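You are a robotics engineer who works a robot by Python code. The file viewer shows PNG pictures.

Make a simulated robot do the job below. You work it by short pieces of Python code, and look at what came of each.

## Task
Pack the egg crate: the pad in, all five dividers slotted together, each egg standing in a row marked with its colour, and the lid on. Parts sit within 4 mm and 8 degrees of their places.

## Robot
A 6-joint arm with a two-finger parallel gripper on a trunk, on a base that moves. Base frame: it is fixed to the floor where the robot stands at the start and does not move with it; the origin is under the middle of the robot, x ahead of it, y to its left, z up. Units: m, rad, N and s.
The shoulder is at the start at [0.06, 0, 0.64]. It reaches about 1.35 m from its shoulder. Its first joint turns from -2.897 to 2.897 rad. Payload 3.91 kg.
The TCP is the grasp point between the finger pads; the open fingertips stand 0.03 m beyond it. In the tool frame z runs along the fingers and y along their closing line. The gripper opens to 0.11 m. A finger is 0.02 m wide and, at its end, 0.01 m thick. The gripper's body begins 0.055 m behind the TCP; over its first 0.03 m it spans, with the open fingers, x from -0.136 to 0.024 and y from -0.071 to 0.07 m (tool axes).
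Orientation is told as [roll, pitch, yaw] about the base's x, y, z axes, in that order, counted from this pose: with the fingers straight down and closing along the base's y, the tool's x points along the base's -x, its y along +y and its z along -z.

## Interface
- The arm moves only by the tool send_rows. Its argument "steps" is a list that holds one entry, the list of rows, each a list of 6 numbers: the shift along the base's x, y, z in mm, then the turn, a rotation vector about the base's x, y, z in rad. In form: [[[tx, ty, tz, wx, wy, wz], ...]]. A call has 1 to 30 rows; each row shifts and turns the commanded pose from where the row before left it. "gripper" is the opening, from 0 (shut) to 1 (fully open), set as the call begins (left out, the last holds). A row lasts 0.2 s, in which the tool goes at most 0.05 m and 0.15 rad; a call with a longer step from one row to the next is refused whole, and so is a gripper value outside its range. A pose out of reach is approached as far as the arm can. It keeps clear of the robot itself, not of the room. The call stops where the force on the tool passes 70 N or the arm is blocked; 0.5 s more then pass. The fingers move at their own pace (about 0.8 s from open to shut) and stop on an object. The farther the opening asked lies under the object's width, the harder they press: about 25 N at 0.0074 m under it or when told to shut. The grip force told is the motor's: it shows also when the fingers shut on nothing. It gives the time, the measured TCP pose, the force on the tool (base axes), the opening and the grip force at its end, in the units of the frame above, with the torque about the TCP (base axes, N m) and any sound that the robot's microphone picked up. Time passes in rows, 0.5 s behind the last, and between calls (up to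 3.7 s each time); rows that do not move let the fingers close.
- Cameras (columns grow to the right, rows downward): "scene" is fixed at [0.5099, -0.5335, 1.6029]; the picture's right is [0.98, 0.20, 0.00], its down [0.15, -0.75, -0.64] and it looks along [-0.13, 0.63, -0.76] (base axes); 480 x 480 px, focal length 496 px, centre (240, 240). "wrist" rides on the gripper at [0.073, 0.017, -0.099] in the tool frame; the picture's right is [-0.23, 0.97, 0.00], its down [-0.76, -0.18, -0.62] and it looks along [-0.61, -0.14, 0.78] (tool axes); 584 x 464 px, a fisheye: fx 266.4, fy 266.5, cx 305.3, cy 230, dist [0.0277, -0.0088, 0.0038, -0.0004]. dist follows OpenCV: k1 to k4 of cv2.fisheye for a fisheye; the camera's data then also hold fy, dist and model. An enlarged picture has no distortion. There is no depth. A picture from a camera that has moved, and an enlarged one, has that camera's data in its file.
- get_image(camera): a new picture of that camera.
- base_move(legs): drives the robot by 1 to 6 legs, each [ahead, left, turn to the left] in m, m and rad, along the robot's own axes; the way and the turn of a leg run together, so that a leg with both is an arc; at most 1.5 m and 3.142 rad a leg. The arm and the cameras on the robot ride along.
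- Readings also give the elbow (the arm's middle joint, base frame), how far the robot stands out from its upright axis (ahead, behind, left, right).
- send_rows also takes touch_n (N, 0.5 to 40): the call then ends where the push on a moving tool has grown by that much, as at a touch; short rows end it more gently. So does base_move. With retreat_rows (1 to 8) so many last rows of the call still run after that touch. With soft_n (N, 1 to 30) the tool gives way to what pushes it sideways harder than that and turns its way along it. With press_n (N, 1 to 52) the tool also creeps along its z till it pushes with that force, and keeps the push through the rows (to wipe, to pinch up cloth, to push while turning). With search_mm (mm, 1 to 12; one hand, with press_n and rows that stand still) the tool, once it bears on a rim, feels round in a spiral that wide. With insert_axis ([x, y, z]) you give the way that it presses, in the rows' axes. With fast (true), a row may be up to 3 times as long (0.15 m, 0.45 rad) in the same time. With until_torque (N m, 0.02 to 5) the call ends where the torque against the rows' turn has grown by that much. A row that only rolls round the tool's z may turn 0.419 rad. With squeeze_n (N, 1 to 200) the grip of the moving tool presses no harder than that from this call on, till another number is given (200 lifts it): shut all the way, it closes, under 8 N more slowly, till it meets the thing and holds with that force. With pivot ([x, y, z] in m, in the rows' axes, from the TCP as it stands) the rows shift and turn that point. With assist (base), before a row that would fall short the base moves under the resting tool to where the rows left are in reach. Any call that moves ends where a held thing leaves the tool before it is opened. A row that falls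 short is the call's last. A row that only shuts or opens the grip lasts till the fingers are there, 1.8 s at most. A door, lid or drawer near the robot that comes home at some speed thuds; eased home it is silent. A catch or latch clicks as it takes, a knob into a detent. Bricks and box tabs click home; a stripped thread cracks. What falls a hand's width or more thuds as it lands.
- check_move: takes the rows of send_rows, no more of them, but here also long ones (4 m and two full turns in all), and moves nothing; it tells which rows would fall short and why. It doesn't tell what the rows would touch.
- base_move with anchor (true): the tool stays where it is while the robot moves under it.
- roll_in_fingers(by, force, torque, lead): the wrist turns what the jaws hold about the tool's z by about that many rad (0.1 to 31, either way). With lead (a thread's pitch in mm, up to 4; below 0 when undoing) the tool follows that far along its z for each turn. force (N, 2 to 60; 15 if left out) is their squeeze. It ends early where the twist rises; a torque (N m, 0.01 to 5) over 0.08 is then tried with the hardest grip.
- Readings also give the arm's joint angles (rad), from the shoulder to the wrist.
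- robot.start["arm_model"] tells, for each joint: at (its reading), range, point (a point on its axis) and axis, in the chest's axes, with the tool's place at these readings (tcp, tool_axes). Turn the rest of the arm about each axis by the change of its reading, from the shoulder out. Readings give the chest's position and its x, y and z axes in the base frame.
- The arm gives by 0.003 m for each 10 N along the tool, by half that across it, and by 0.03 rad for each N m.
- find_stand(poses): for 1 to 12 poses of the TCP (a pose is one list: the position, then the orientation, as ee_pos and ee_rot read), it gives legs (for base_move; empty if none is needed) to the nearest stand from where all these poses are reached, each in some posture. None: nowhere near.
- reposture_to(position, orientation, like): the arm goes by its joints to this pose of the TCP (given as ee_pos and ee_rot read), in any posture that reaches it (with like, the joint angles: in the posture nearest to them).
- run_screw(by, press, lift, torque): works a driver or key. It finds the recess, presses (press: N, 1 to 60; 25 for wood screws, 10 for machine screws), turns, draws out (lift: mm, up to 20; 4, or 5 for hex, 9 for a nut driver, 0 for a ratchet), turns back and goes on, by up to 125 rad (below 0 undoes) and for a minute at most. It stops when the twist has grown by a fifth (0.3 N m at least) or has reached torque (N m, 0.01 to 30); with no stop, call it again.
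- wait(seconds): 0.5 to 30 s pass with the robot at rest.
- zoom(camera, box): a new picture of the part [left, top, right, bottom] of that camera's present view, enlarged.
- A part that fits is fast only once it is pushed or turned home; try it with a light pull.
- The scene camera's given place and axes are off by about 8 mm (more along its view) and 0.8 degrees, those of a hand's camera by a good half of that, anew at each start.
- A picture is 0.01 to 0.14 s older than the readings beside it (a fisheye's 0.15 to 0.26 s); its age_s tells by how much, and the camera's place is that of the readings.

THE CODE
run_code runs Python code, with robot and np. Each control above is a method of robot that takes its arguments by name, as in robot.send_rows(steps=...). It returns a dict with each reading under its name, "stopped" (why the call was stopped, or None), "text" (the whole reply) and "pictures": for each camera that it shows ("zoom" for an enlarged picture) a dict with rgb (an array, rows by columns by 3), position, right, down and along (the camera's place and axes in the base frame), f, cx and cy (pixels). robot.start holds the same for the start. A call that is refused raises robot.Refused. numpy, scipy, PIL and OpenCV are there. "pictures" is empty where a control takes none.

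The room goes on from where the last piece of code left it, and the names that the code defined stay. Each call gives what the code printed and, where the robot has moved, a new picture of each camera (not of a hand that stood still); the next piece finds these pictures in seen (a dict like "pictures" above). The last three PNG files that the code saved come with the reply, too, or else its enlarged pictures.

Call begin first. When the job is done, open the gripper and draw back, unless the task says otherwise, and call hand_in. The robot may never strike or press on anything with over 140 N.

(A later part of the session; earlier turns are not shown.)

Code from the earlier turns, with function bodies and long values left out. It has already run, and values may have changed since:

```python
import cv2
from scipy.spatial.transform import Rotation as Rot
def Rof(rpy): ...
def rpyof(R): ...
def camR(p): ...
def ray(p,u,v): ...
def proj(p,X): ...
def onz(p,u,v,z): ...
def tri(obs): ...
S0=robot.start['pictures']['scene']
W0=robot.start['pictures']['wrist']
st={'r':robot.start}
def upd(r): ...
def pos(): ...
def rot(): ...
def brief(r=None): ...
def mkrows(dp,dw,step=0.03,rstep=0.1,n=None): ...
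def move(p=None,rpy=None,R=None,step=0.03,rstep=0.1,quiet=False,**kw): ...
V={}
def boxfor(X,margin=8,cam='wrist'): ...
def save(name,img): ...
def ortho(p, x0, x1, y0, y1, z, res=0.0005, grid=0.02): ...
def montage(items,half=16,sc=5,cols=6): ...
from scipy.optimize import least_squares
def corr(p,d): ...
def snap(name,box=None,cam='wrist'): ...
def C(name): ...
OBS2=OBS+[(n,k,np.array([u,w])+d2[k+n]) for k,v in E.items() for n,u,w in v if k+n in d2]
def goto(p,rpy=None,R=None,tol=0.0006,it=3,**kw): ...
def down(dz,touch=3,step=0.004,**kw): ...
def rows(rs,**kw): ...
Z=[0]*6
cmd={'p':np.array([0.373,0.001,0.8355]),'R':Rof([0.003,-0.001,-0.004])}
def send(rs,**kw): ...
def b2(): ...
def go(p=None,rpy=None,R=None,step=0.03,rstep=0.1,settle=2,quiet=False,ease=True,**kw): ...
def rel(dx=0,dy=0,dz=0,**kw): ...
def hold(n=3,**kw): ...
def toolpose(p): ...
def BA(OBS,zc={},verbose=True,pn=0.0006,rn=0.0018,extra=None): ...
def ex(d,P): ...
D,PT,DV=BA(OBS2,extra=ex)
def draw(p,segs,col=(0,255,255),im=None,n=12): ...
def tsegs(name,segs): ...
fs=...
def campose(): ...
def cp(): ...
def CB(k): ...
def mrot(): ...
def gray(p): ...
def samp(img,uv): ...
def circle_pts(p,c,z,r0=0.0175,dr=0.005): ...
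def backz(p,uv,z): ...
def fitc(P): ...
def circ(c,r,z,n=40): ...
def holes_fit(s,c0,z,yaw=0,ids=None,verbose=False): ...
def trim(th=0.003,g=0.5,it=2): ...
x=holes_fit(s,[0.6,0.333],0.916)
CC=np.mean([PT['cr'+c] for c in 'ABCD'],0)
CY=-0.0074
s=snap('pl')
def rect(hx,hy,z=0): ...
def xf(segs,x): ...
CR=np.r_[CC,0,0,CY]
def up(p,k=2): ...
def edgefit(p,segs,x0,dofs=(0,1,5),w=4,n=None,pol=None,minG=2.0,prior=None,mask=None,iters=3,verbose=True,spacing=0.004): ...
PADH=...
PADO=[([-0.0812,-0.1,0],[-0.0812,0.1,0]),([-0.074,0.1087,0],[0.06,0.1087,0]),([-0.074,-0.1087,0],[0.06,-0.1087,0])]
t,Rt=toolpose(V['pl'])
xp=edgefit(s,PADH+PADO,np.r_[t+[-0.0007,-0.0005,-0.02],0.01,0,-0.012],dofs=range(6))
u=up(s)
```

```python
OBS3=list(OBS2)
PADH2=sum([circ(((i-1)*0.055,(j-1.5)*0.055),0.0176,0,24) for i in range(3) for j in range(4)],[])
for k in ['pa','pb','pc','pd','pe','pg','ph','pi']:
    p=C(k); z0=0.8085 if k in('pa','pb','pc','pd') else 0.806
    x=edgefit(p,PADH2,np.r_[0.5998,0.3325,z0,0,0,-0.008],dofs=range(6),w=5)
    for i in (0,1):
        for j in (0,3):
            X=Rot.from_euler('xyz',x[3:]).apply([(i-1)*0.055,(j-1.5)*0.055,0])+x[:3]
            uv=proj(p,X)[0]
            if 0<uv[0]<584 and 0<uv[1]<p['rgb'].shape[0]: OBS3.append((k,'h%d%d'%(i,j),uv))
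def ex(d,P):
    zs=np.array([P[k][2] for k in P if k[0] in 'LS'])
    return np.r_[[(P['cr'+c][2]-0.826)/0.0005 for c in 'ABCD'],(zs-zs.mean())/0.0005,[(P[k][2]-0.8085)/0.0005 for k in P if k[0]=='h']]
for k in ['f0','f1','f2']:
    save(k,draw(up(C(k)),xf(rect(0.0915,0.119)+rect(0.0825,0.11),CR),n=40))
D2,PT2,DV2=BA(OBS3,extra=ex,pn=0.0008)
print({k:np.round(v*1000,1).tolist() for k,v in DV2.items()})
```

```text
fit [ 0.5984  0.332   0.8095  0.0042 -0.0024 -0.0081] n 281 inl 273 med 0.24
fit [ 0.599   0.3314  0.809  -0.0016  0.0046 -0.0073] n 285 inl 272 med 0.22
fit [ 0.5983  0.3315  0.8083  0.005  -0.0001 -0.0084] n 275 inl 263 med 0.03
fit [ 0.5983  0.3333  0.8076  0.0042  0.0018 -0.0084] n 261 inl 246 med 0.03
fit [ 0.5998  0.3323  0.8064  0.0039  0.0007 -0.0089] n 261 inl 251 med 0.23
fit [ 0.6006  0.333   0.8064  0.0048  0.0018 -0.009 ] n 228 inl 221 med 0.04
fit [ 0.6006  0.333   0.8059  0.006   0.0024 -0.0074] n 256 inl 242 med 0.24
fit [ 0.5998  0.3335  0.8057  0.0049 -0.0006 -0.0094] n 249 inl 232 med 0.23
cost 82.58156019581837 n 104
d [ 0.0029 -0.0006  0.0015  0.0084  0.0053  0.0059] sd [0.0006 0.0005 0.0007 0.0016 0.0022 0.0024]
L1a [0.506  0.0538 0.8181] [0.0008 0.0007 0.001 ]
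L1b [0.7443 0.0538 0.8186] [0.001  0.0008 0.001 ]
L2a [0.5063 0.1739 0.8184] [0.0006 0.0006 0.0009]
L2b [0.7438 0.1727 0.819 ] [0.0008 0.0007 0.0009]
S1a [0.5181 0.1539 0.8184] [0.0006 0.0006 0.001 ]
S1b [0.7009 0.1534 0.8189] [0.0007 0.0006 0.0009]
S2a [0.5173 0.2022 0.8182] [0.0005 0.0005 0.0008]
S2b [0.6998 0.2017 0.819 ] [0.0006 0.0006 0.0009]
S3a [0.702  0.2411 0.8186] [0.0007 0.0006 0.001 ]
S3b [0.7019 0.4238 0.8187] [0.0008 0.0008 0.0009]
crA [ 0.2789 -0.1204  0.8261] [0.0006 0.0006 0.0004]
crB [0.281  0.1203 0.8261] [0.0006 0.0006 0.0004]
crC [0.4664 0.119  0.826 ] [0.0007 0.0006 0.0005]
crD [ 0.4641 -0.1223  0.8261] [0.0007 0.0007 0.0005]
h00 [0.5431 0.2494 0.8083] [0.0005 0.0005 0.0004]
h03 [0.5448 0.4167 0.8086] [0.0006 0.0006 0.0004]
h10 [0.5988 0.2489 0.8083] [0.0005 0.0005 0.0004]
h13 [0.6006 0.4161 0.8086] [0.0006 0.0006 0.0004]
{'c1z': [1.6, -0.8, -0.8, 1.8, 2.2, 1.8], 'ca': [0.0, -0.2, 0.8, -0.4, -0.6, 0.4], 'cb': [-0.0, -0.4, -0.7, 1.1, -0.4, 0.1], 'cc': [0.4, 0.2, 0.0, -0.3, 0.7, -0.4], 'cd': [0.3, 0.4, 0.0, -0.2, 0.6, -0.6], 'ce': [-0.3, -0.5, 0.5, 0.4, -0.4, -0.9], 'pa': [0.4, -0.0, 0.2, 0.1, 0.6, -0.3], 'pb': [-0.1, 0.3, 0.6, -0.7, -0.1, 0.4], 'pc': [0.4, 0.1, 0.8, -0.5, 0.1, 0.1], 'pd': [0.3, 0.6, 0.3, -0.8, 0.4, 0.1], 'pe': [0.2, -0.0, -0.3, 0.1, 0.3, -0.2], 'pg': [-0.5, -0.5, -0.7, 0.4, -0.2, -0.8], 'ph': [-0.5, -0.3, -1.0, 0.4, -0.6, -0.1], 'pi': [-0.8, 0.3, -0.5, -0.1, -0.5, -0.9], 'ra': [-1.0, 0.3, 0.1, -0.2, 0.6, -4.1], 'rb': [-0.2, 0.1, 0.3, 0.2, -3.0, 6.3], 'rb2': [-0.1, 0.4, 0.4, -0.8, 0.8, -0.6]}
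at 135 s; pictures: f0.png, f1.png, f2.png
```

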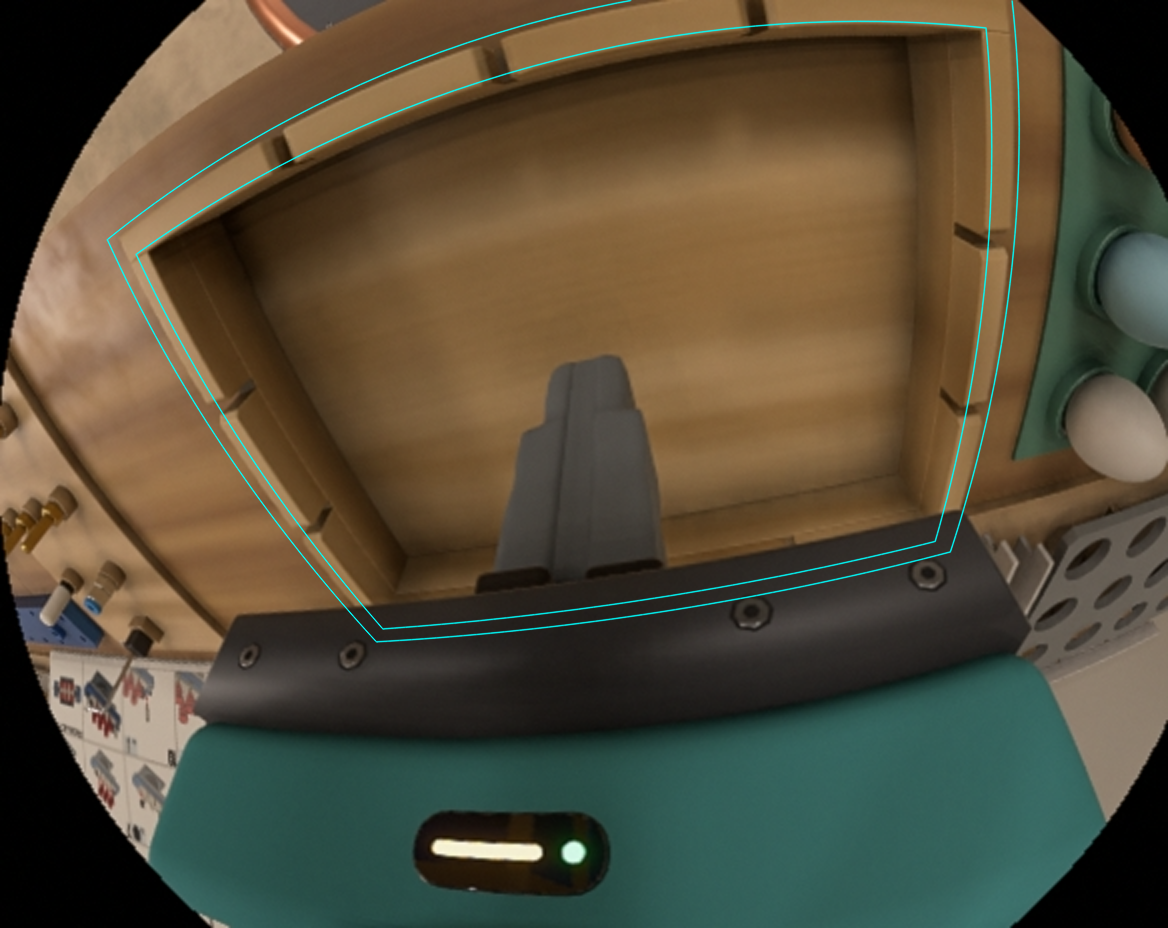

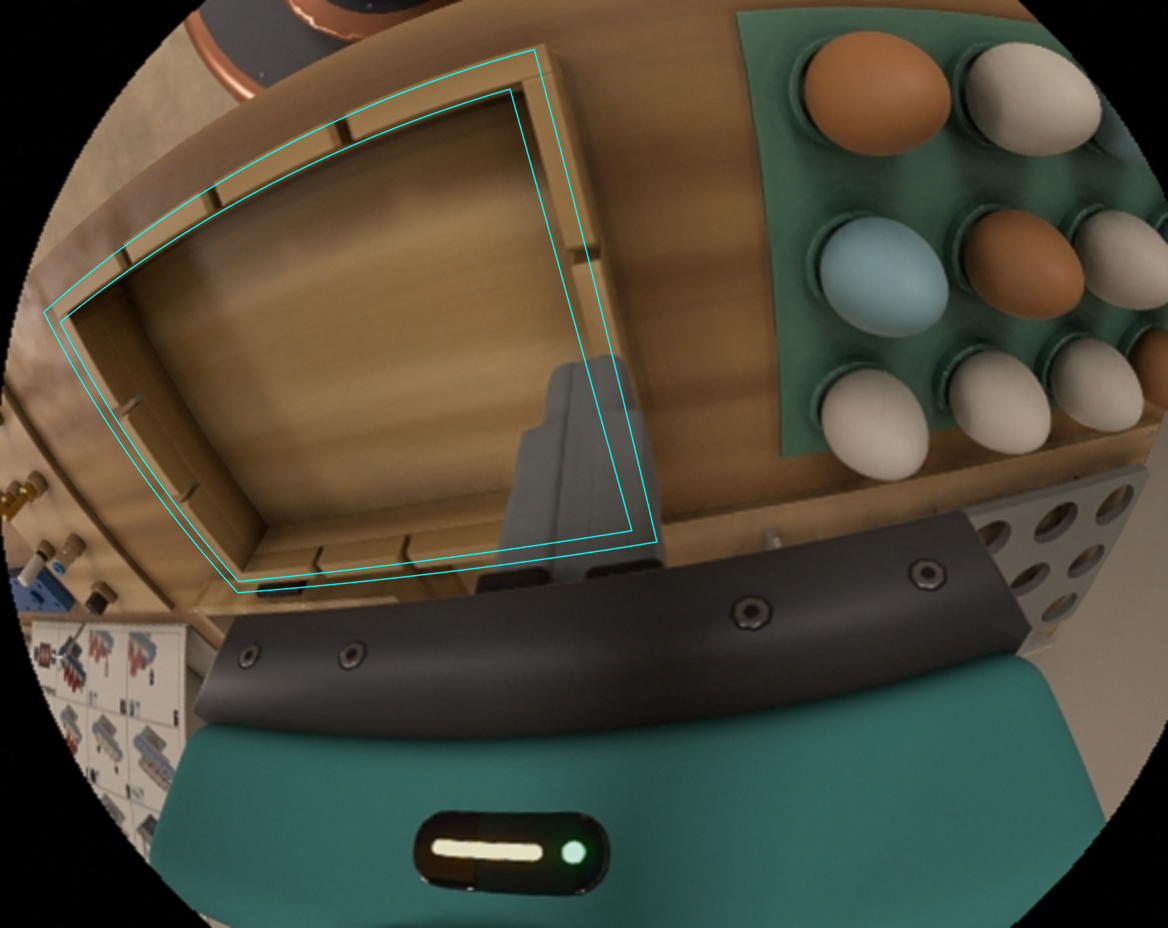

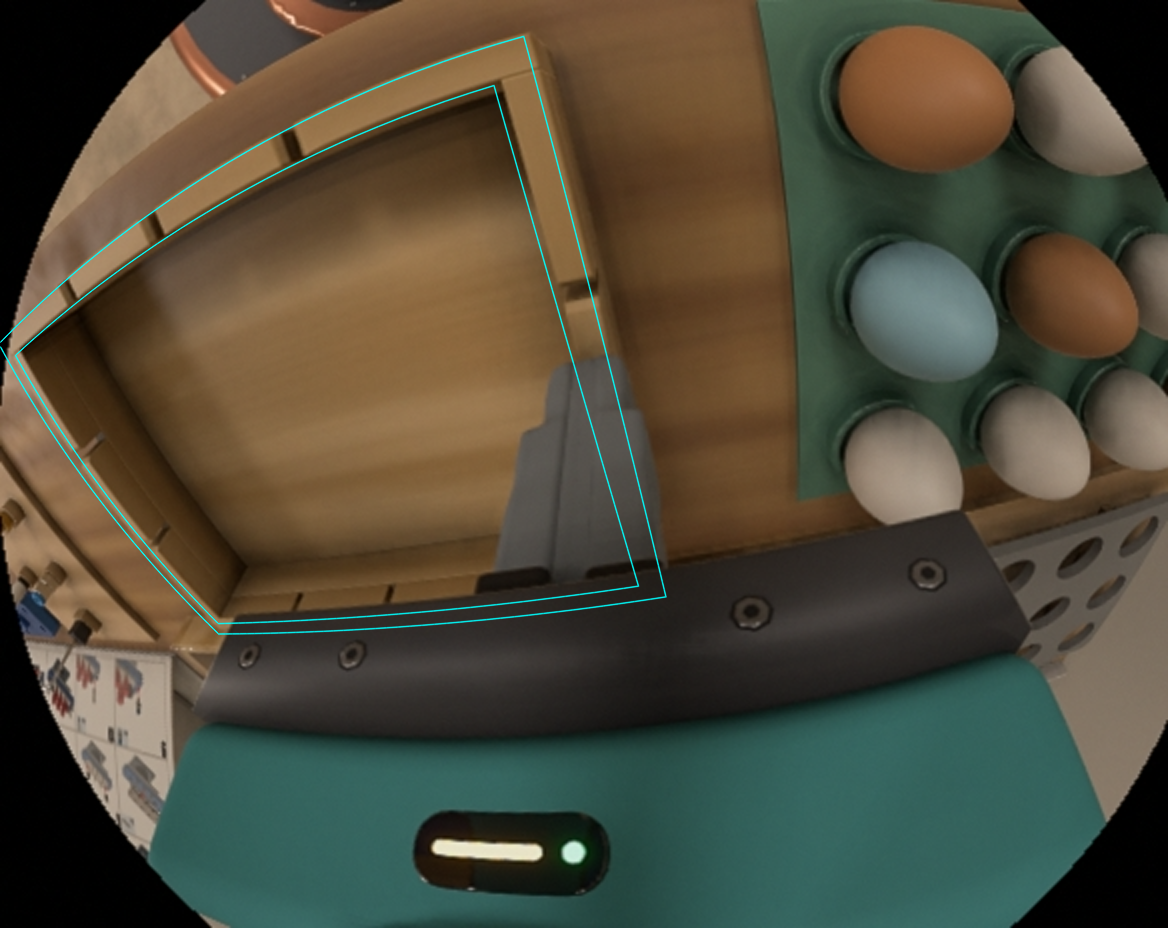

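```python
D=D2;DV=DV2
def wallsegs(hx=0.093,hy=0.121,w=0.009,sides='xXyY'):
    S=[];g=0.005
    ys=[-0.056,0,0.056];xs=[-0.028,0.028]
    for sg,nm in ((-1,'x'),(1,'X')):
        if nm not in sides: continue
        for xx,e in ((hx,hy),(hx-w,hy-w)):
            b=[-e+0.002]+[v for y in ys for v in (y-g,y+g)]+[e-0.002]
            S+=[([sg*xx,b[i],0],[sg*xx,b[i+1],0]) for i in range(0,len(b),2)]
    for sg,nm in ((-1,'y'),(1,'Y')):
        if nm not in sides: continue
        for yy,e in ((hy,hx),(hy-w,hx-w)):
            b=[-e+0.002]+[v for y in xs for v in (y-g,y+g)]+[e-0.002]
            S+=[([b[i],sg*yy,0],[b[i+1],sg*yy,0]) for i in range(0,len(b),2)]
    return S
CW=wallsegs()
CR=np.r_[0.3726,-0.0008,0.826,0,0,-0.0085]
def nogrip(uv): return uv[:,1]<300-(uv[:,0]-110)*0.135
OBS4=list(OBS3)
for k in ['ca','cd','ce','f0','f1','f2']:
    p=C(k); x=edgefit(p,CW,CR,dofs=range(6),w=4,mask=nogrip if k[0]=='f' else None)
    if k[0]=='f':
        for c,m in (('A',[-0.093,-0.121,0]),('B',[-0.093,0.121,0])):
            OBS4.append((k,'cr'+c,proj(p,Rot.from_euler('xyz',x[3:]).apply(m)+x[:3])[0]))
        if k=='f0':
            for c,m in (('D',[0.093,-0.121,0]),('C',[0.093,0.121,0])):
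                OBS4.append((k,'cr'+c,proj(p,Rot.from_euler('xyz',x[3:]).apply(m)+x[:3])[0]))
D,PT,DV=BA(OBS4,extra=ex,pn=0.0008)
s=C('pl')
PADH=sum([circ(((i-1)*0.056,(j-1.5)*0.056),0.018,0,24) for i in range(2) for j in range(4) if not(i==1 and j in(1,2))],[])
PADO=[([-0.0827,-0.1,0],[-0.0827,0.1,0]),([-0.074,0.1107,0],[0.06,0.1107,0]),([-0.074,-0.1107,0],[0.06,-0.1107,0])]
t,Rt=toolpose(V['pl'])
xp=edgefit(s,PADH+PADO,np.r_[t+[-0.0007,-0.0005,-0.018],0.01,0,-0.012],dofs=range(6))
save('o1',np.vstack([ortho(s,0.27,0.32,-0.13,0.13,0.826,res=0.00025),ortho(s,0.27,0.32,-0.13,0.13,xp[2],res=0.00025)]))
save('m',draw(C('f0z'),tsegs('f0z',fs)))
```

```text
fit [ 0.3721 -0.0009  0.8259  0.0017 -0.0024 -0.0087] n 336 inl 322 med 0.24
fit [ 0.372  -0.0003  0.8249 -0.0007 -0.0052 -0.0105] n 340 inl 330 med 0.12
fit [ 0.3729 -0.0002  0.8255  0.0043  0.0023 -0.0097] n 340 inl 340 med 0.02
fit [ 0.3734 -0.0008  0.8243  0.0073 -0.001  -0.0067] n 200 inl 197 med 0.24
fit [ 0.371  -0.0001  0.8235  0.0037 -0.0012 -0.0096] n 305 inl 275 med 0.24
fit [ 0.3712 -0.0021  0.8237 -0.0122 -0.0047 -0.0072] n 201 inl 183 med 0.03
cost 96.41235312292991 n 120
d [ 0.003  -0.0003  0.001   0.0083  0.0057  0.0036] sd [0.0005 0.0005 0.0006 0.0015 0.002  0.0022]
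L1a [0.5064 0.0534 0.8184] [0.0007 0.0007 0.0009]
L1b [0.745  0.0539 0.819 ] [0.001  0.0008 0.001 ]
L2a [0.5065 0.1736 0.8187] [0.0005 0.0006 0.0009]
L2b [0.7443 0.1729 0.8194] [0.0008 0.0006 0.0009]
S1a [0.5184 0.1536 0.8188] [0.0006 0.0006 0.0009]
S1b [0.7013 0.1535 0.8192] [0.0007 0.0006 0.0009]
S2a [0.5174 0.2019 0.8185] [0.0005 0.0005 0.0008]
S2b [0.7001 0.2018 0.8193] [0.0006 0.0005 0.0009]
S3a [0.7023 0.2413 0.8189] [0.0006 0.0005 0.0009]
S3b [0.7018 0.4241 0.819 ] [0.0008 0.0008 0.0009]
crA [ 0.2788 -0.1207  0.8259] [0.0006 0.0006 0.0004]
crB [0.2804 0.1204 0.8261] [0.0005 0.0005 0.0004]
crC [0.4661 0.1196 0.8261] [0.0006 0.0006 0.0004]
crD [ 0.4644 -0.1223  0.8259] [0.0006 0.0006 0.0004]
h00 [0.5432 0.2492 0.8084] [0.0004 0.0005 0.0004]
h03 [0.5446 0.4168 0.8086] [0.0006 0.0005 0.0004]
h10 [0.599  0.2488 0.8084] [0.0004 0.0004 0.0004]
h13 [0.6005 0.4163 0.8087] [0.0006 0.0005 0.0004]
fit [ 0.3748 -0.0007  0.8435  0.0116  0.003  -0.0137] n 256 inl 243 med 0.24
at 135 s; pictures: o1.png, m.png
```

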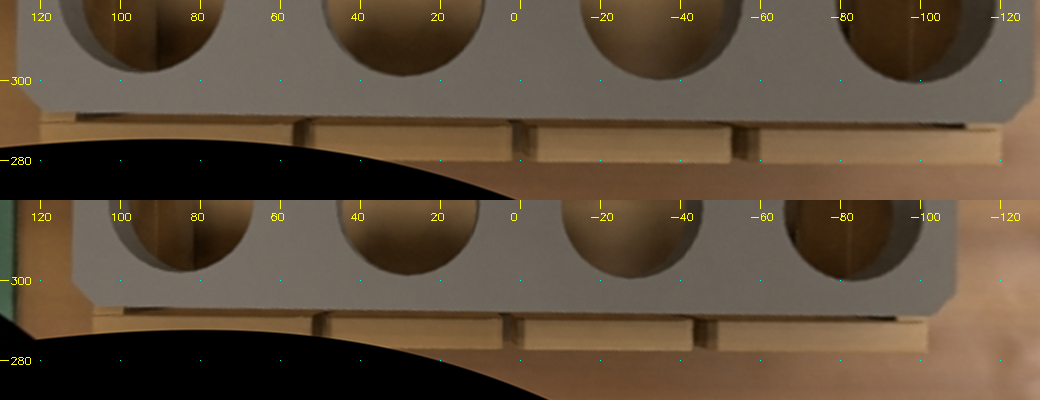

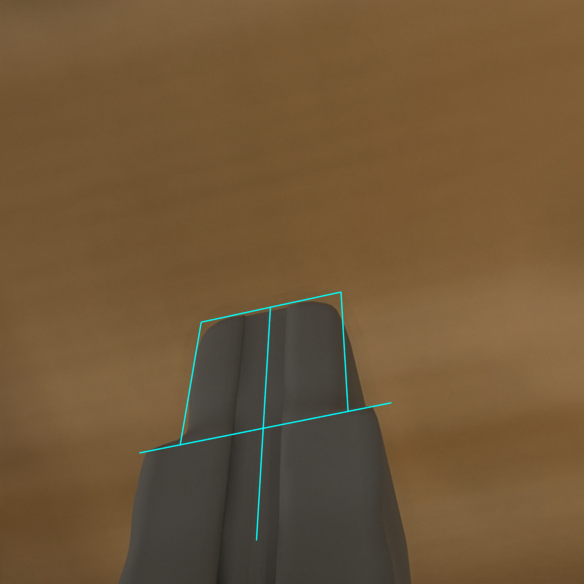

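```python
CR=np.r_[0.3724,-0.0008,0.826,0,0,-0.008]
def tweak(dx=0,dy=0,dz=0,rx=0,ry=0,rz=0):
    Rk=cmd['R'].copy(); send([[dx,dy,dz,rx,ry,rz],Z,Z,Z]); cmd['R']=Rk
slots_x=[([-0.093+0.001,y+sg*0.002,-0.004],[-0.084-0.001,y+sg*0.002,-0.004]) for y in(-0.056,0,0.056) for sg in(-1,1)]
ends_x=[([-0.092,sg*0.121,0],[-0.083,sg*0.121,0]) for sg in(-1,1)]
def padcheck():
    s=snap('pm');t,Rt=toolpose(V['pm'])
    xp=edgefit(s,PADH+PADO,np.r_[t+[-0.0,-0.0005,-0.018],rpyof(Rt)+[0.006,-0.002,-0.001]],dofs=range(6))
    save('o1',np.vstack([ortho(s,0.27,0.32,-0.13,0.13,0.826,res=0.00025),ortho(s,0.27,0.32,-0.13,0.13,xp[2],res=0.00025)]))
    print('tool',t,rpyof(Rt)); return s,xp
tweak(dx=-1.8,dy=0.3,dz=-2,rx=-0.003,rz=0.002)
s,xp=padcheck()
```

```text
fit [ 0.3719 -0.0004  0.8412  0.0119  0.001  -0.0124] n 259 inl 245 med 0.24
tool [0.3718 0.0002 0.8591] [ 0.0058  0.004  -0.0114]
at 136 s; pictures: scene, wrist, o1.png
```

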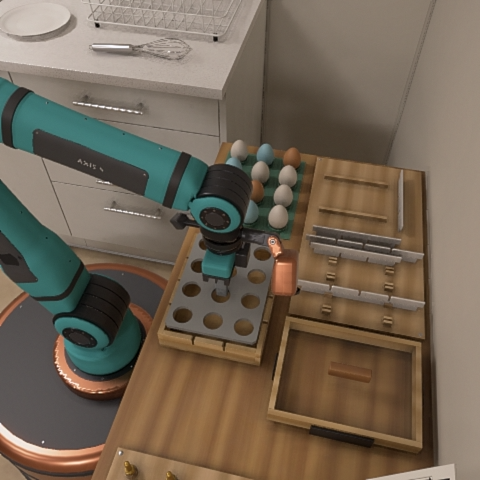

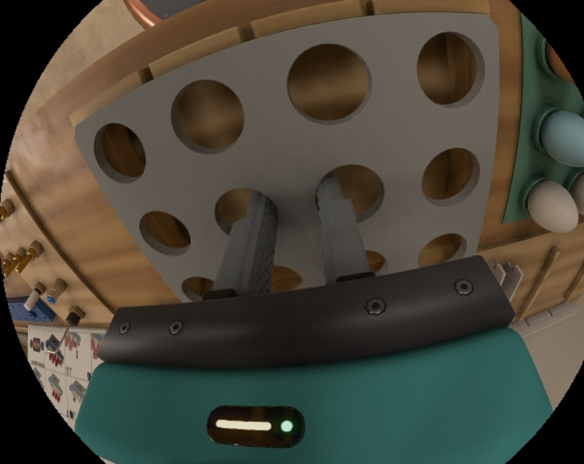

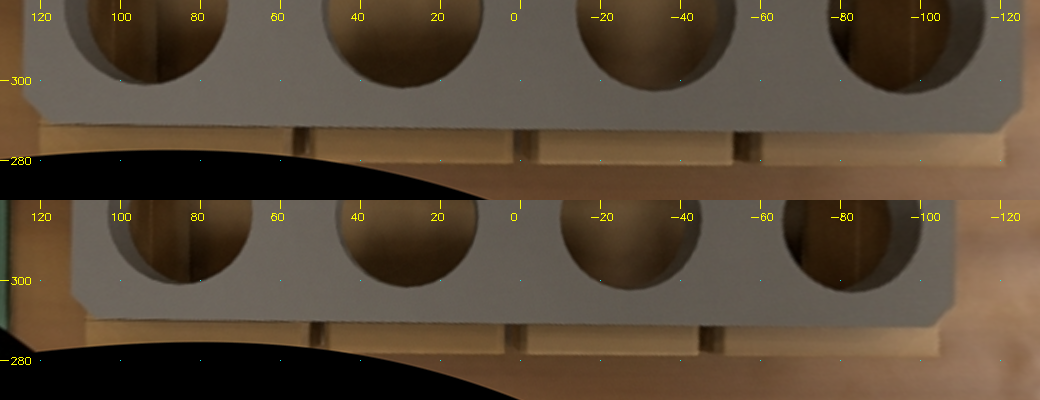

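```python
tweak(dx=0.2,dy=-0.6,dz=-2,rx=-0.004,rz=0.002)
s,xp=padcheck()
```

```text
fit [ 0.3731 -0.0006  0.8404  0.0044  0.0009 -0.0021] n 254 inl 243 med 0.23
tool [0.3731 0.     0.8583] [-0.0018  0.0034 -0.0013]
at 137 s; pictures: scene, wrist, o1.png
```

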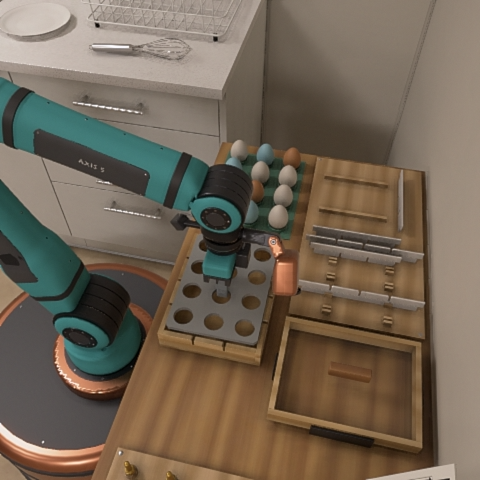

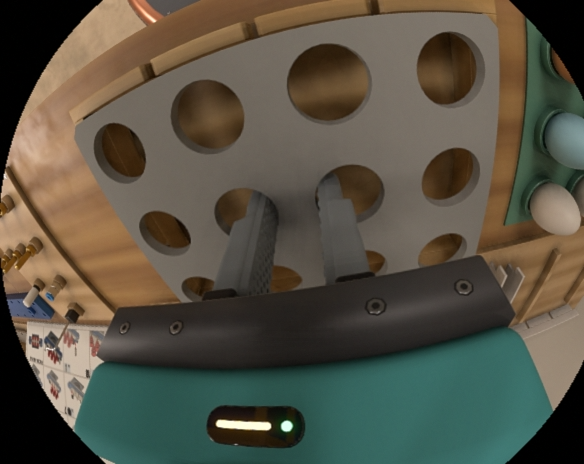

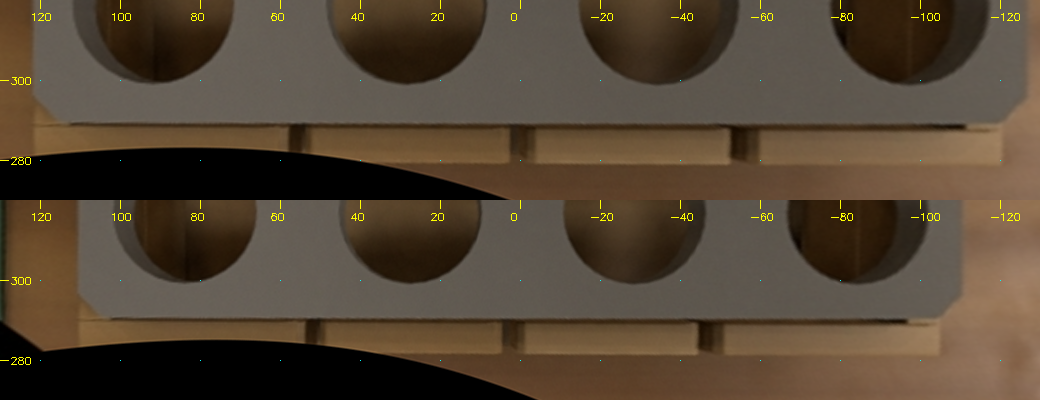

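```python
tweak(dx=-0.7,dy=0.3)
rel(dz=-14,step=0.001,touch_n=2.5,ease=False)
s,xp=padcheck()
```

```text
t 141.7 cmd [0.3712 0.     0.844 ] err [ 1.2 -0.5  2. ] rot [-0.004, 0.002, -0.006] F [0.11, -0.36, -0.53] T [0.0, -0.02, 0.0] w 0.0245 ff 13.6  
fit [ 0.3724 -0.0011  0.828  -0.0004 -0.0016 -0.0016] n 259 inl 236 med 0.25
tool [ 0.3724 -0.0004  0.8457] [-0.0039  0.0034 -0.0007]
at 142 s; pictures: scene, wrist, o1.png
```

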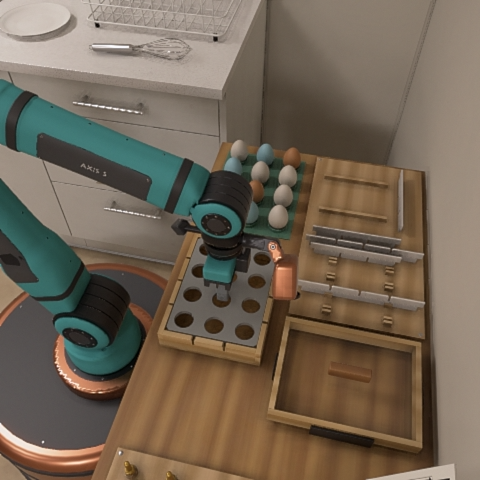

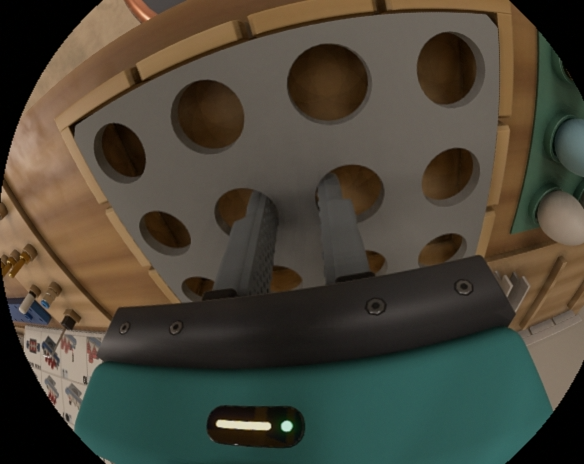

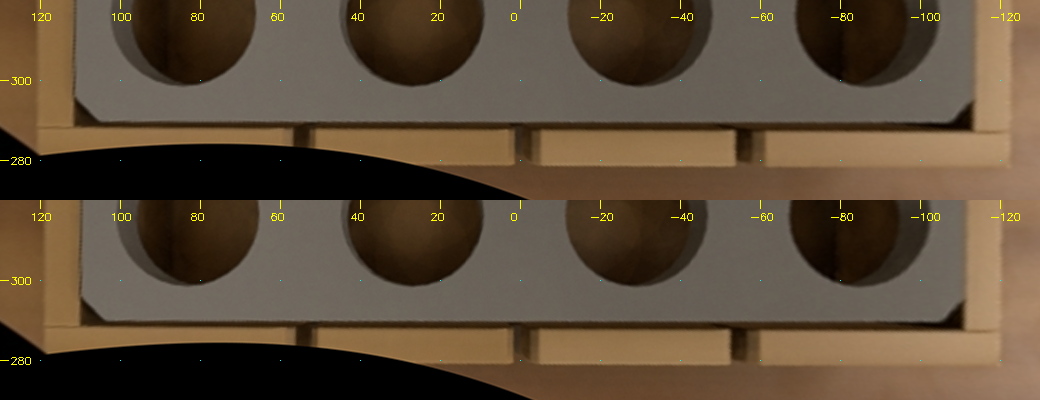

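```python
rel(dz=-30,step=0.002,touch_n=3,ease=False)
s,xp=padcheck()
```

```text
t 145.5 cmd [0.3712 0.     0.818 ] err [-0.9  0.5  0. ] rot [-0.004, 0.002, -0.006] F [0.2, 0.1, 0.0] T [0.04, -0.02, -0.03] w 0.0245 ff 13.7 STOP stopped in row 16: the force on the tool changed by as much as was asked; the commanded pose now lies on the row's line, as far along as the tool got 
fit [ 0.3716 -0.0027  0.7998  0.0027  0.0001 -0.0041] n 252 inl 236 med 0.22
tool [ 0.3715 -0.0021  0.8177] [-0.0028  0.0034 -0.0026]
at 145 s; pictures: scene, wrist, o1.png
```

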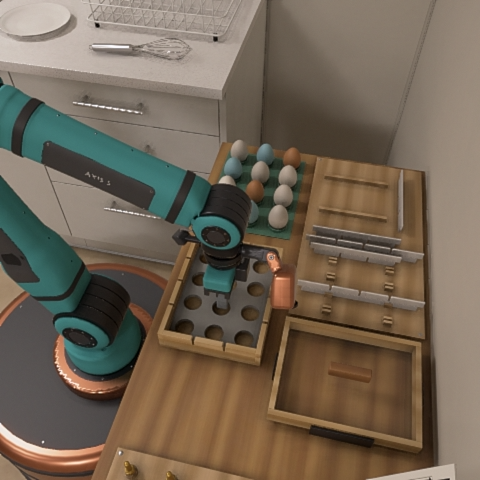

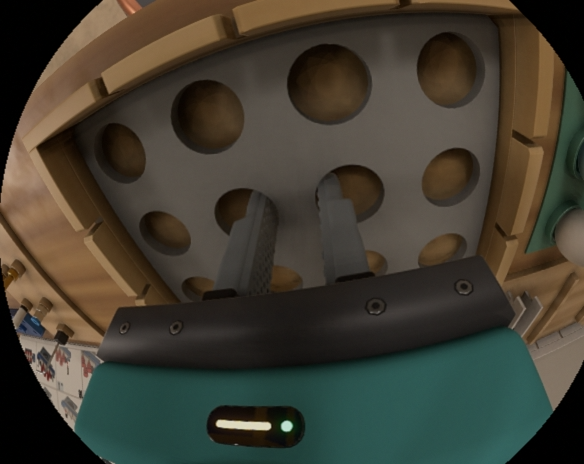

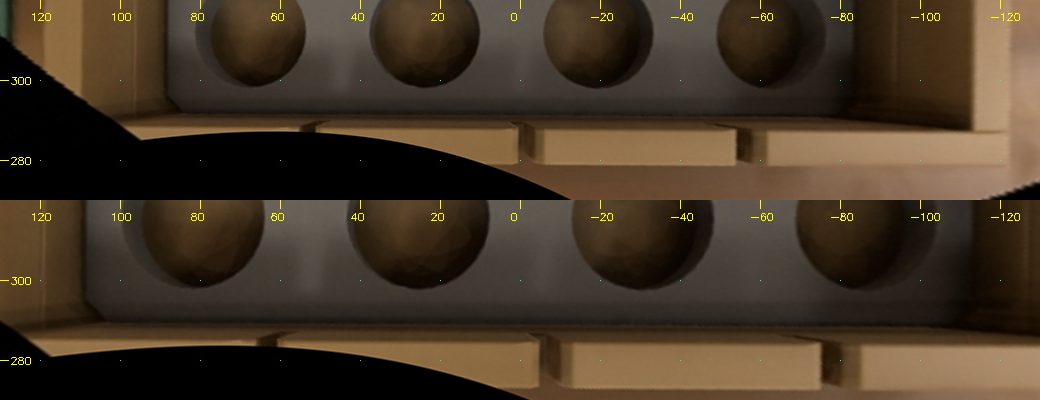

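```python
rel(dz=0.5)
hold(5,gripper=0.38)
rel(dz=60,step=0.01)
s=snap('pn')
xp=edgefit(s,PADH,np.r_[0.372,-0.001,0.796,0,0,-0.005],dofs=range(6),w=5)
xc=edgefit(s,CW,CR,dofs=range(6),mask=nogrip)
go([0.40,0.0,0.95],[0,0,0])
go([0.60,0.055,0.92],[0,0,0],gripper=0.18,settle=4)
s=snap('l1')
```

```text
t 146.1 cmd [0.3712 0.     0.8185] err [-0.9  0.5 -0.5] rot [-0.004, 0.002, -0.006] F [0.42, -0.21, -0.12] T [0.01, -0.01, -0.04] w 0.0245 ff 13.7  
t 147.5 cmd [0.3712 0.     0.8185] err [-0.3 -2.2  0.8] rot [-0.003, -0.005, -0.004] F [-0.05, -0.14, -0.23] T [-0.01, -0.02, 0.0] w 0.0414 ff 0.0  
t 149.6 cmd [0.3712 0.     0.8785] err [ 0.6 -0.4 -0.9] rot [-0.003, -0.005, -0.004] F [0.23, 0.4, 0.28] T [0.0, 0.02, 0.01] w 0.0414 ff 0.2  
fit [ 0.3718 -0.0014  0.7955  0.0021  0.0012 -0.0038] n 143 inl 140 med 0.24
fit [ 0.3721 -0.0008  0.8258  0.0001  0.0008 -0.0073] n 275 inl 265 med 0.2
t 151.1 cmd [0.4  0.   0.95] err [0.6 1.4 0.7] rot [-0.003, -0.005, -0.004] F [0.0, 0.11, 0.52] T [-0.02, -0.01, 0.02] w 0.0414 ff 0.1  
t 153.8 cmd [0.6   0.055 0.92 ] err [ 2.6 -1.  -1.6] rot [-0.001, -0.002, 0.003] F [0.11, 0.07, 0.04] T [0.0, 0.03, 0.0] w 0.0194 ff 0.1
at 154 s; pictures: scene, wrist
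```

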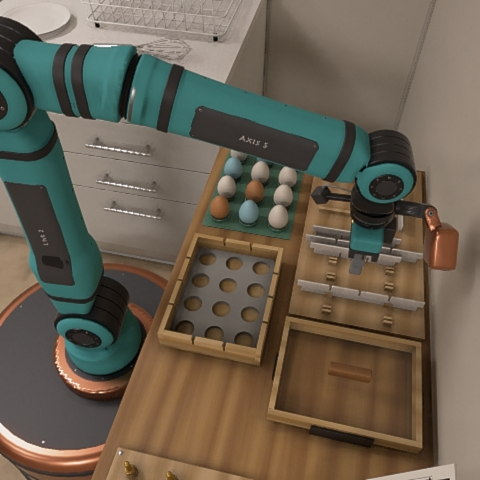

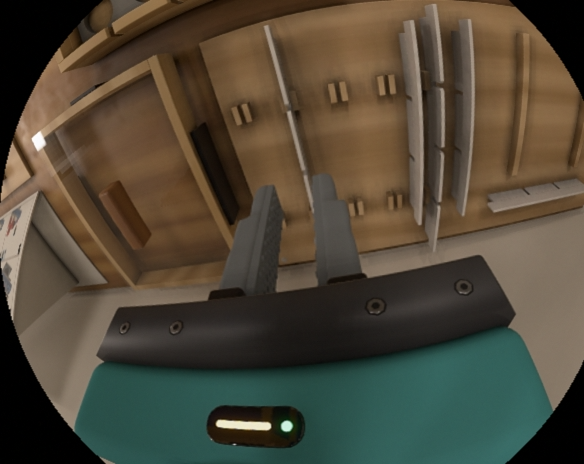

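```python
W0c=corr(W0,D)
for uv in [(455,148),(454,60),(467,158),(466,60)]: print(uv,onz(W0c,*uv,0.0),onz(W0c,*uv,0.08))
print('corner line', ray(S0,435,0),ray(S0,390,160))
for uv in [(435,0),(390,160)]:
    o,d=ray(S0,*uv)
    for y in (0.9,1.0,1.1,1.2,1.3): print(uv,o+d*(y-o[1])/d[1])
pb=C('pb'); 
p=C('pd')
z=robot.zoom(camera='scene',box=[360,170,480,290]); zs=z['pictures']['zoom']
save('m',cv2.resize(W0['rgb'],None,fx=2,fy=2))
```

```text
(455, 148) [0.7744 1.1305 0.    ] [0.7364 1.0859 0.08  ]
(454, 60) [0.3521 1.1317 0.    ] [0.3442 1.087  0.08  ]
(467, 158) [0.8382 1.2053 0.    ] [0.7957 1.1554 0.08  ]
(466, 60) [0.3532 1.1939 0.    ] [0.3451 1.1447 0.08  ]
corner line (array([ 0.5099, -0.5335,  1.6029]), array([ 0.1572,  0.9097, -0.3843])) (array([ 0.5099, -0.5335,  1.6029]), array([ 0.1371,  0.7685, -0.625 ]))
(435, 0) [0.7576 0.9    0.9973]
(435, 0) [0.7749 1.     0.955 ]
(435, 0) [0.7921 1.1    0.9128]
(435, 0) [0.8094 1.2    0.8705]
(435, 0) [0.8267 1.3    0.8283]
(390, 160) [0.7657 0.9    0.4369]
(390, 160) [0.7835 1.     0.3556]
(390, 160) [0.8013 1.1    0.2743]
(390, 160) [0.8192 1.2    0.1929]
(390, 160) [0.837  1.3    0.1116]
at 154 s; pictures: m.png
```

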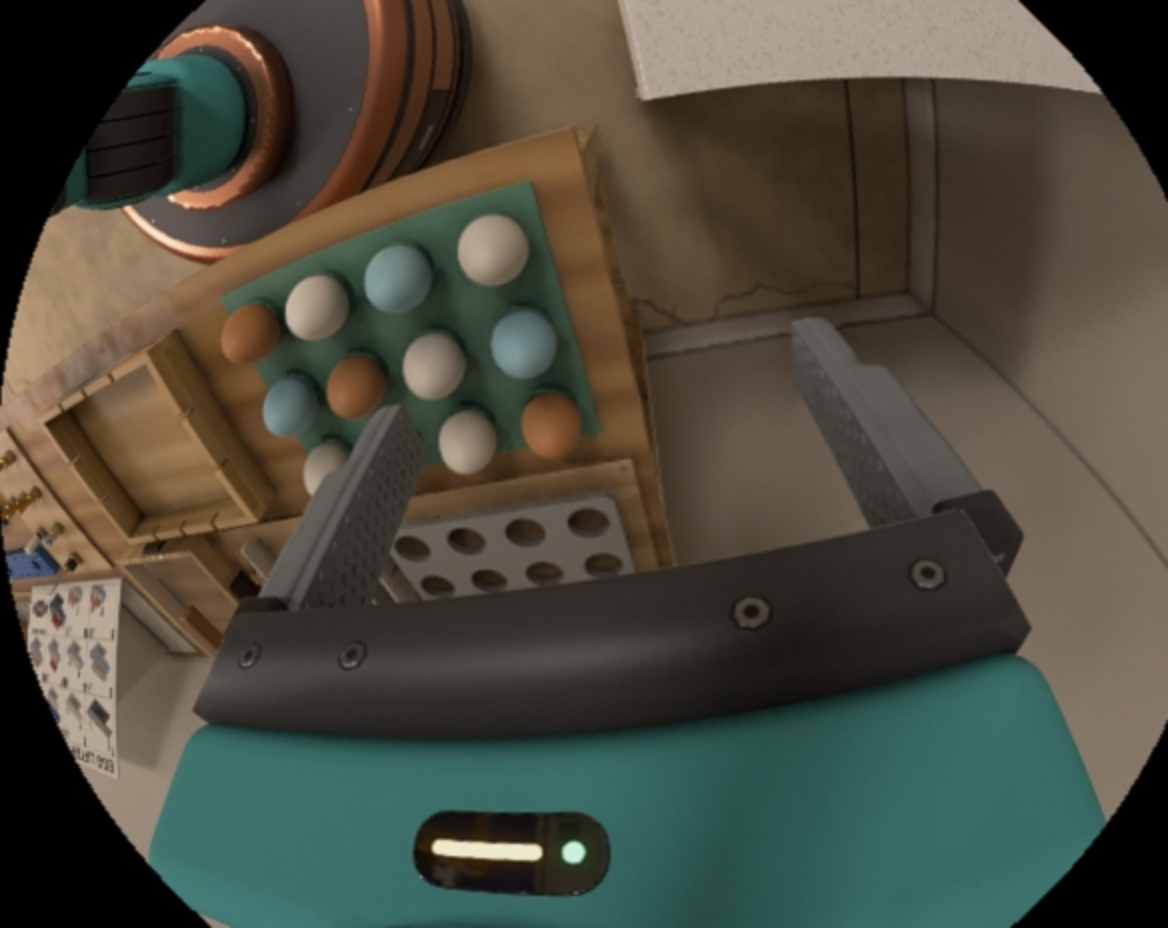

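```python
go([0.6257,0.0537,0.92],[0,0,0.002],gripper=0.14,step=0.01)
go([0.6257,0.0537,0.862],step=0.01,settle=3); trim(); print(st['r']['stands out'])
s=snap('l2')
sz=snap('l2z',[200,0,400,200])
save('o1',ortho(s,0.5,0.70,0.02,0.09,0.819,res=0.00025))
```

```text
t 155.3 cmd [0.6257 0.0537 0.92  ] err [ 0.5  0.4 -0.3] rot [-0.001, 0.0, 0.003] F [0.03, 0.1, 0.12] T [0.02, 0.01, 0.0] w 0.0155 ff 0.0  
t 157.6 cmd [0.6257 0.0537 0.862 ] err [ 1.5 -1.3 -1.7] rot [-0.001, 0.0, 0.003] F [0.14, 0.01, 0.02] T [0.03, -0.01, -0.02] w 0.0155 ff 0.1  
trim 0 [-0.0013 -0.0009 -0.    ]
[0.765, 0.305, 0.305, 0.305]
at 158 s; pictures: scene, wrist, o1.png
```

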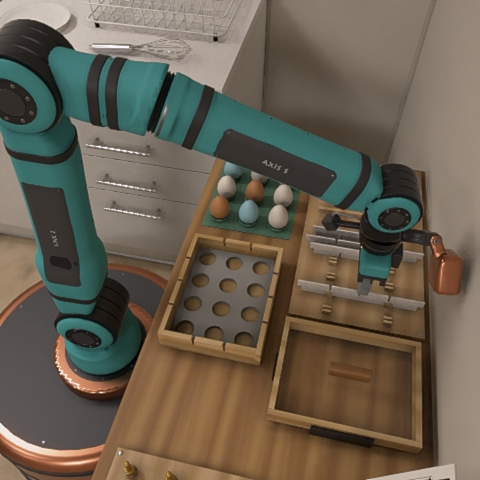

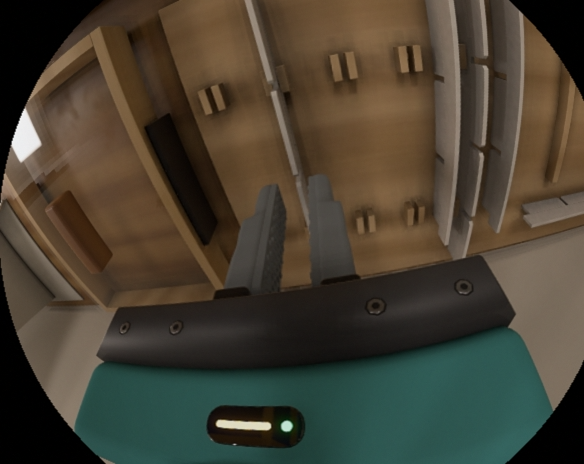

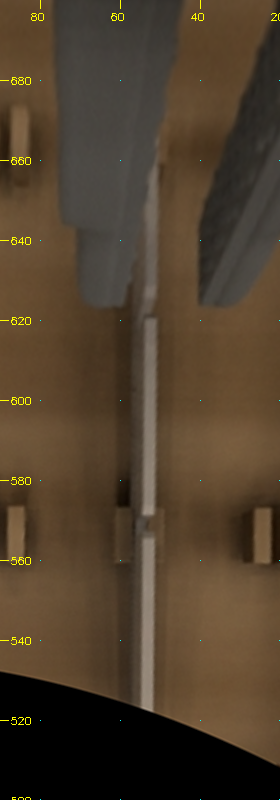

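```python
def strip(p,x,a0,a1,b0,b1,res=0.0002,z=0.0,tick=0.01):
    # object-frame view: horizontal = object x (a), vertical up = object y (b)
    A,B=np.meshgrid(np.arange(a0,a1,res),np.arange(b1,b0,-res))
    P=Rot.from_euler('xyz',x[3:6]).apply(np.c_[A.ravel(),B.ravel(),np.full(A.size,z)])+x[:3]
    uv=proj(p,P).astype(np.float32)-0.5
    im=np.ascontiguousarray(cv2.remap(p['rgb'],uv[:,0].reshape(A.shape),uv[:,1].reshape(A.shape),cv2.INTER_CUBIC))
    im=np.clip(im*(230/max(60,np.percentile(im,99.5))),0,255).astype(np.uint8)
    for a in np.arange(np.ceil(a0/tick)*tick,a1,tick):
        u=int(round((a-a0)/res));cv2.line(im,(u,0),(u,6),(255,255,0),1);cv2.putText(im,'%d'%round(a*1000),(u-10,17),0,0.35,(255,255,0),1)
        v=int(round(b1/res))
        if 0<=v<im.shape[0] and u<im.shape[1]: cv2.circle(im,(u,v),1,(255,0,0),-1)
    for b in np.arange(np.ceil(b0/tick)*tick,b1,tick):
        v=int(round((b1-b)/res));cv2.line(im,(0,v),(6,v),(255,255,0),1);cv2.putText(im,'%d'%round(b*1000),(8,v+4),0,0.35,(255,255,0),1)
    return im
save('o1',strip(sz,np.r_[0.6257,0.053,0.819,0,0,0],-0.12,0.04,-0.015,0.015,res=0.00015))
save('m',sz['rgb'])
```

```text
at 158 s; pictures: o1.png, m.png
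```

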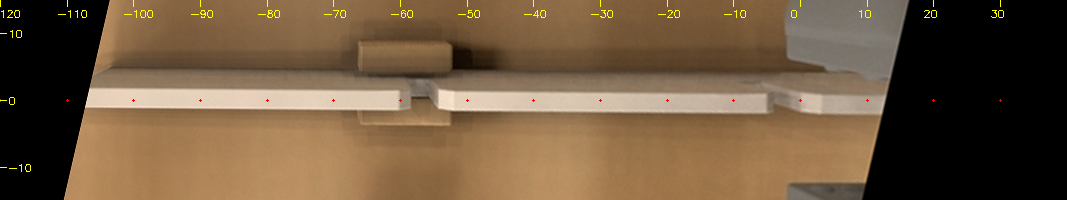

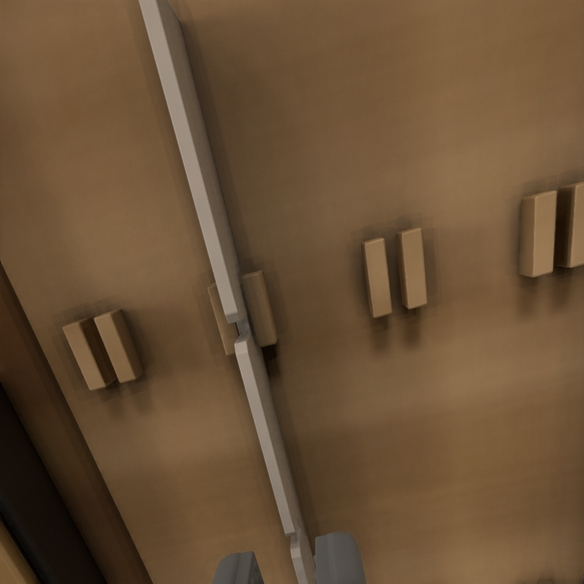

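```python
LSEG=[([a,sg*0.0015,0],[b,sg*0.0015,0]) for sg in(-1,1) for a,b in((-0.105,-0.062),(-0.05,-0.006))]
LX=[([a,-0.001,0],[a,0.001,0]) for a in(-0.0602,-0.0518,-0.0042)]*6
def divfit(name,x0,segs,dofs=(0,1,2,5),show=True,w=7):
    s=C(name);t,Rt=toolpose(V[name])
    x=edgefit(s,segs,x0,dofs=dofs,w=w,prior=[0.003,0.003,0.001,0.02,0.02,0.03],spacing=0.002)
    if show: save('o1',strip(s,x,-0.12,0.04,-0.012,0.012,res=0.00015))
    R=Rot.from_euler('xyz',x[3:]).as_matrix()
    print('tool',t,rpyof(Rt),'obj-tool mm',np.round((x[:3]-t)*1000,1),'dyaw',round(x[5]-rpyof(Rt)[2],4))
    return x,t,Rt
x,t,Rt=divfit('l2z',np.r_[0.6252,0.0526,0.8185,0,0,-0.007],LSEG+LX)
```

```text
fit [ 0.6259  0.0521  0.8167  0.      0.     -0.009 ] n 104 inl 104 med 0.0
tool [0.6274 0.0524 0.8603] [-0.0015 -0.0017  0.0009] obj-tool mm [ -1.5  -0.3 -43.6] dyaw -0.0099
at 158 s; pictures: o1.png
```

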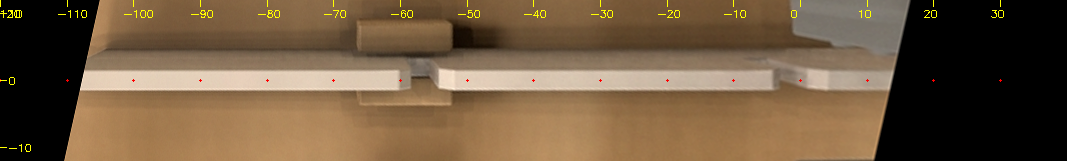

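```python
go(cmd['p']+[-0.001,0,0],[0,0,-0.007]);trim()
go([cmd['p'][0],cmd['p'][1],0.829],step=0.004,touch_n=3,ease=False)
sz=snap('l3z',[200,0,400,200])
x,t,Rt=divfit('l3z',np.r_[0.6255,0.0525,0.818,0,0,-0.008],LSEG+LX,w=9)
```

```text
t 158.3 cmd [0.6247 0.0537 0.862 ] err [ 0.4 -0.6 -1.4] rot [-0.004, -0.003, -0.007] F [0.01, -0.17, -0.14] T [-0.01, -0.01, 0.01] w 0.0155 ff 0.0  
trim 0 [-0.0027 -0.0022 -0.0005]
t 160.7 cmd [0.6247 0.0537 0.829 ] err [-0.3  1.8 -2.7] rot [-0.004, -0.003, -0.007] F [0.19, 0.04, -0.11] T [-0.02, 0.02, -0.02] w 0.0155 ff 0.1  
fit [ 0.6251  0.0518  0.8161  0.      0.     -0.0091] n 90 inl 90 med 0.04
tool [0.6247 0.0532 0.8274] [-0.0043 -0.0006 -0.008 ] obj-tool mm [  0.4  -1.4 -11.3] dyaw -0.0011
at 161 s; pictures: scene, wrist, o1.png
```

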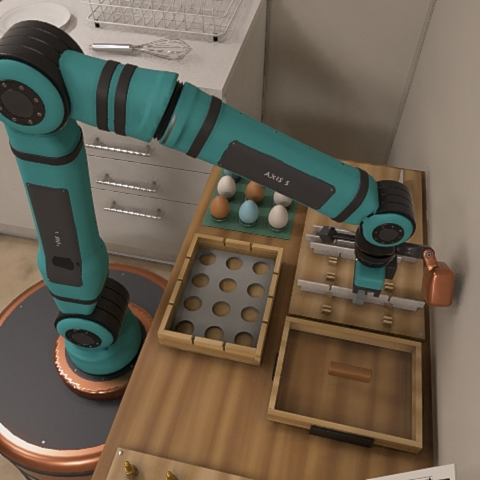

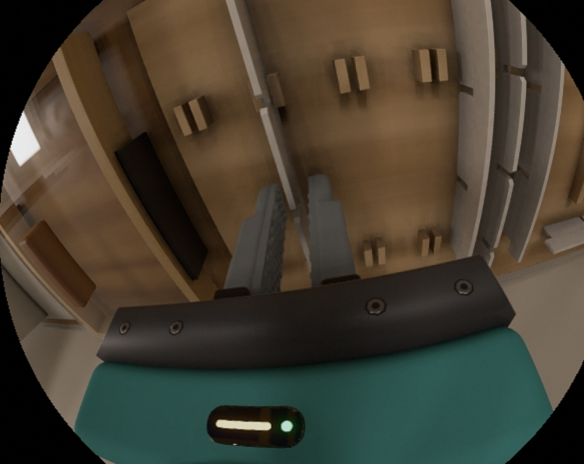

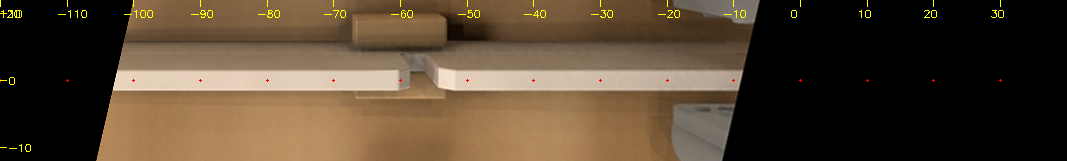

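```python
tweak(dy=-1.1)
hold(6,gripper=0.0,squeeze_n=25)
hold(3)
rel(dz=15,step=0.002,ease=False)
rel(dz=60,step=0.01)
sz=snap('l4z',[190,0,410,230])
t,Rt=toolpose(V['l4z'])
x,t,Rt=divfit('l4z',np.r_[t+[0.0004,-0.0003,-0.0113],0,0,-0.008],LSEG+LX,w=9)
save('m',sz['rgb'])
```

```text
t 163.2 cmd [0.6247 0.0526 0.829 ] err [ 0.1  0.3 -1.9] rot [-0.004, -0.001, -0.007] F [0.02, 0.24, -0.14] T [0.01, -0.04, 0.04] w 0.0024 ff 24.8  
t 163.9 cmd [0.6247 0.0526 0.829 ] err [ 0.1  0.3 -1.9] rot [-0.004, -0.001, -0.007] F [0.15, -0.07, -0.07] T [-0.01, -0.04, -0.03] w 0.0024 ff 24.8  
t 166.0 cmd [0.6247 0.0526 0.844 ] err [ 0.1 -0.4 -0. ] rot [-0.004, -0.001, -0.007] F [-0.25, -0.09, -0.3] T [0.02, 0.0, 0.01] w 0.0024 ff 24.8  
t 168.3 cmd [0.6247 0.0526 0.904 ] err [ 0.9 -0.3  0.2] rot [-0.004, -0.001, -0.007] F [-0.44, -0.33, 0.06] T [0.01, -0.03, 0.02] w 0.0024 ff 25.1  
fit [ 0.6263  0.0516  0.8927  0.      0.     -0.0084] n 101 inl 99 med 0.19
tool [0.6258 0.0523 0.9031] [-0.0015  0.0014 -0.008 ] obj-tool mm [  0.5  -0.7 -10.3] dyaw -0.0004
at 168 s; pictures: scene, wrist, o1.png, m.png
```

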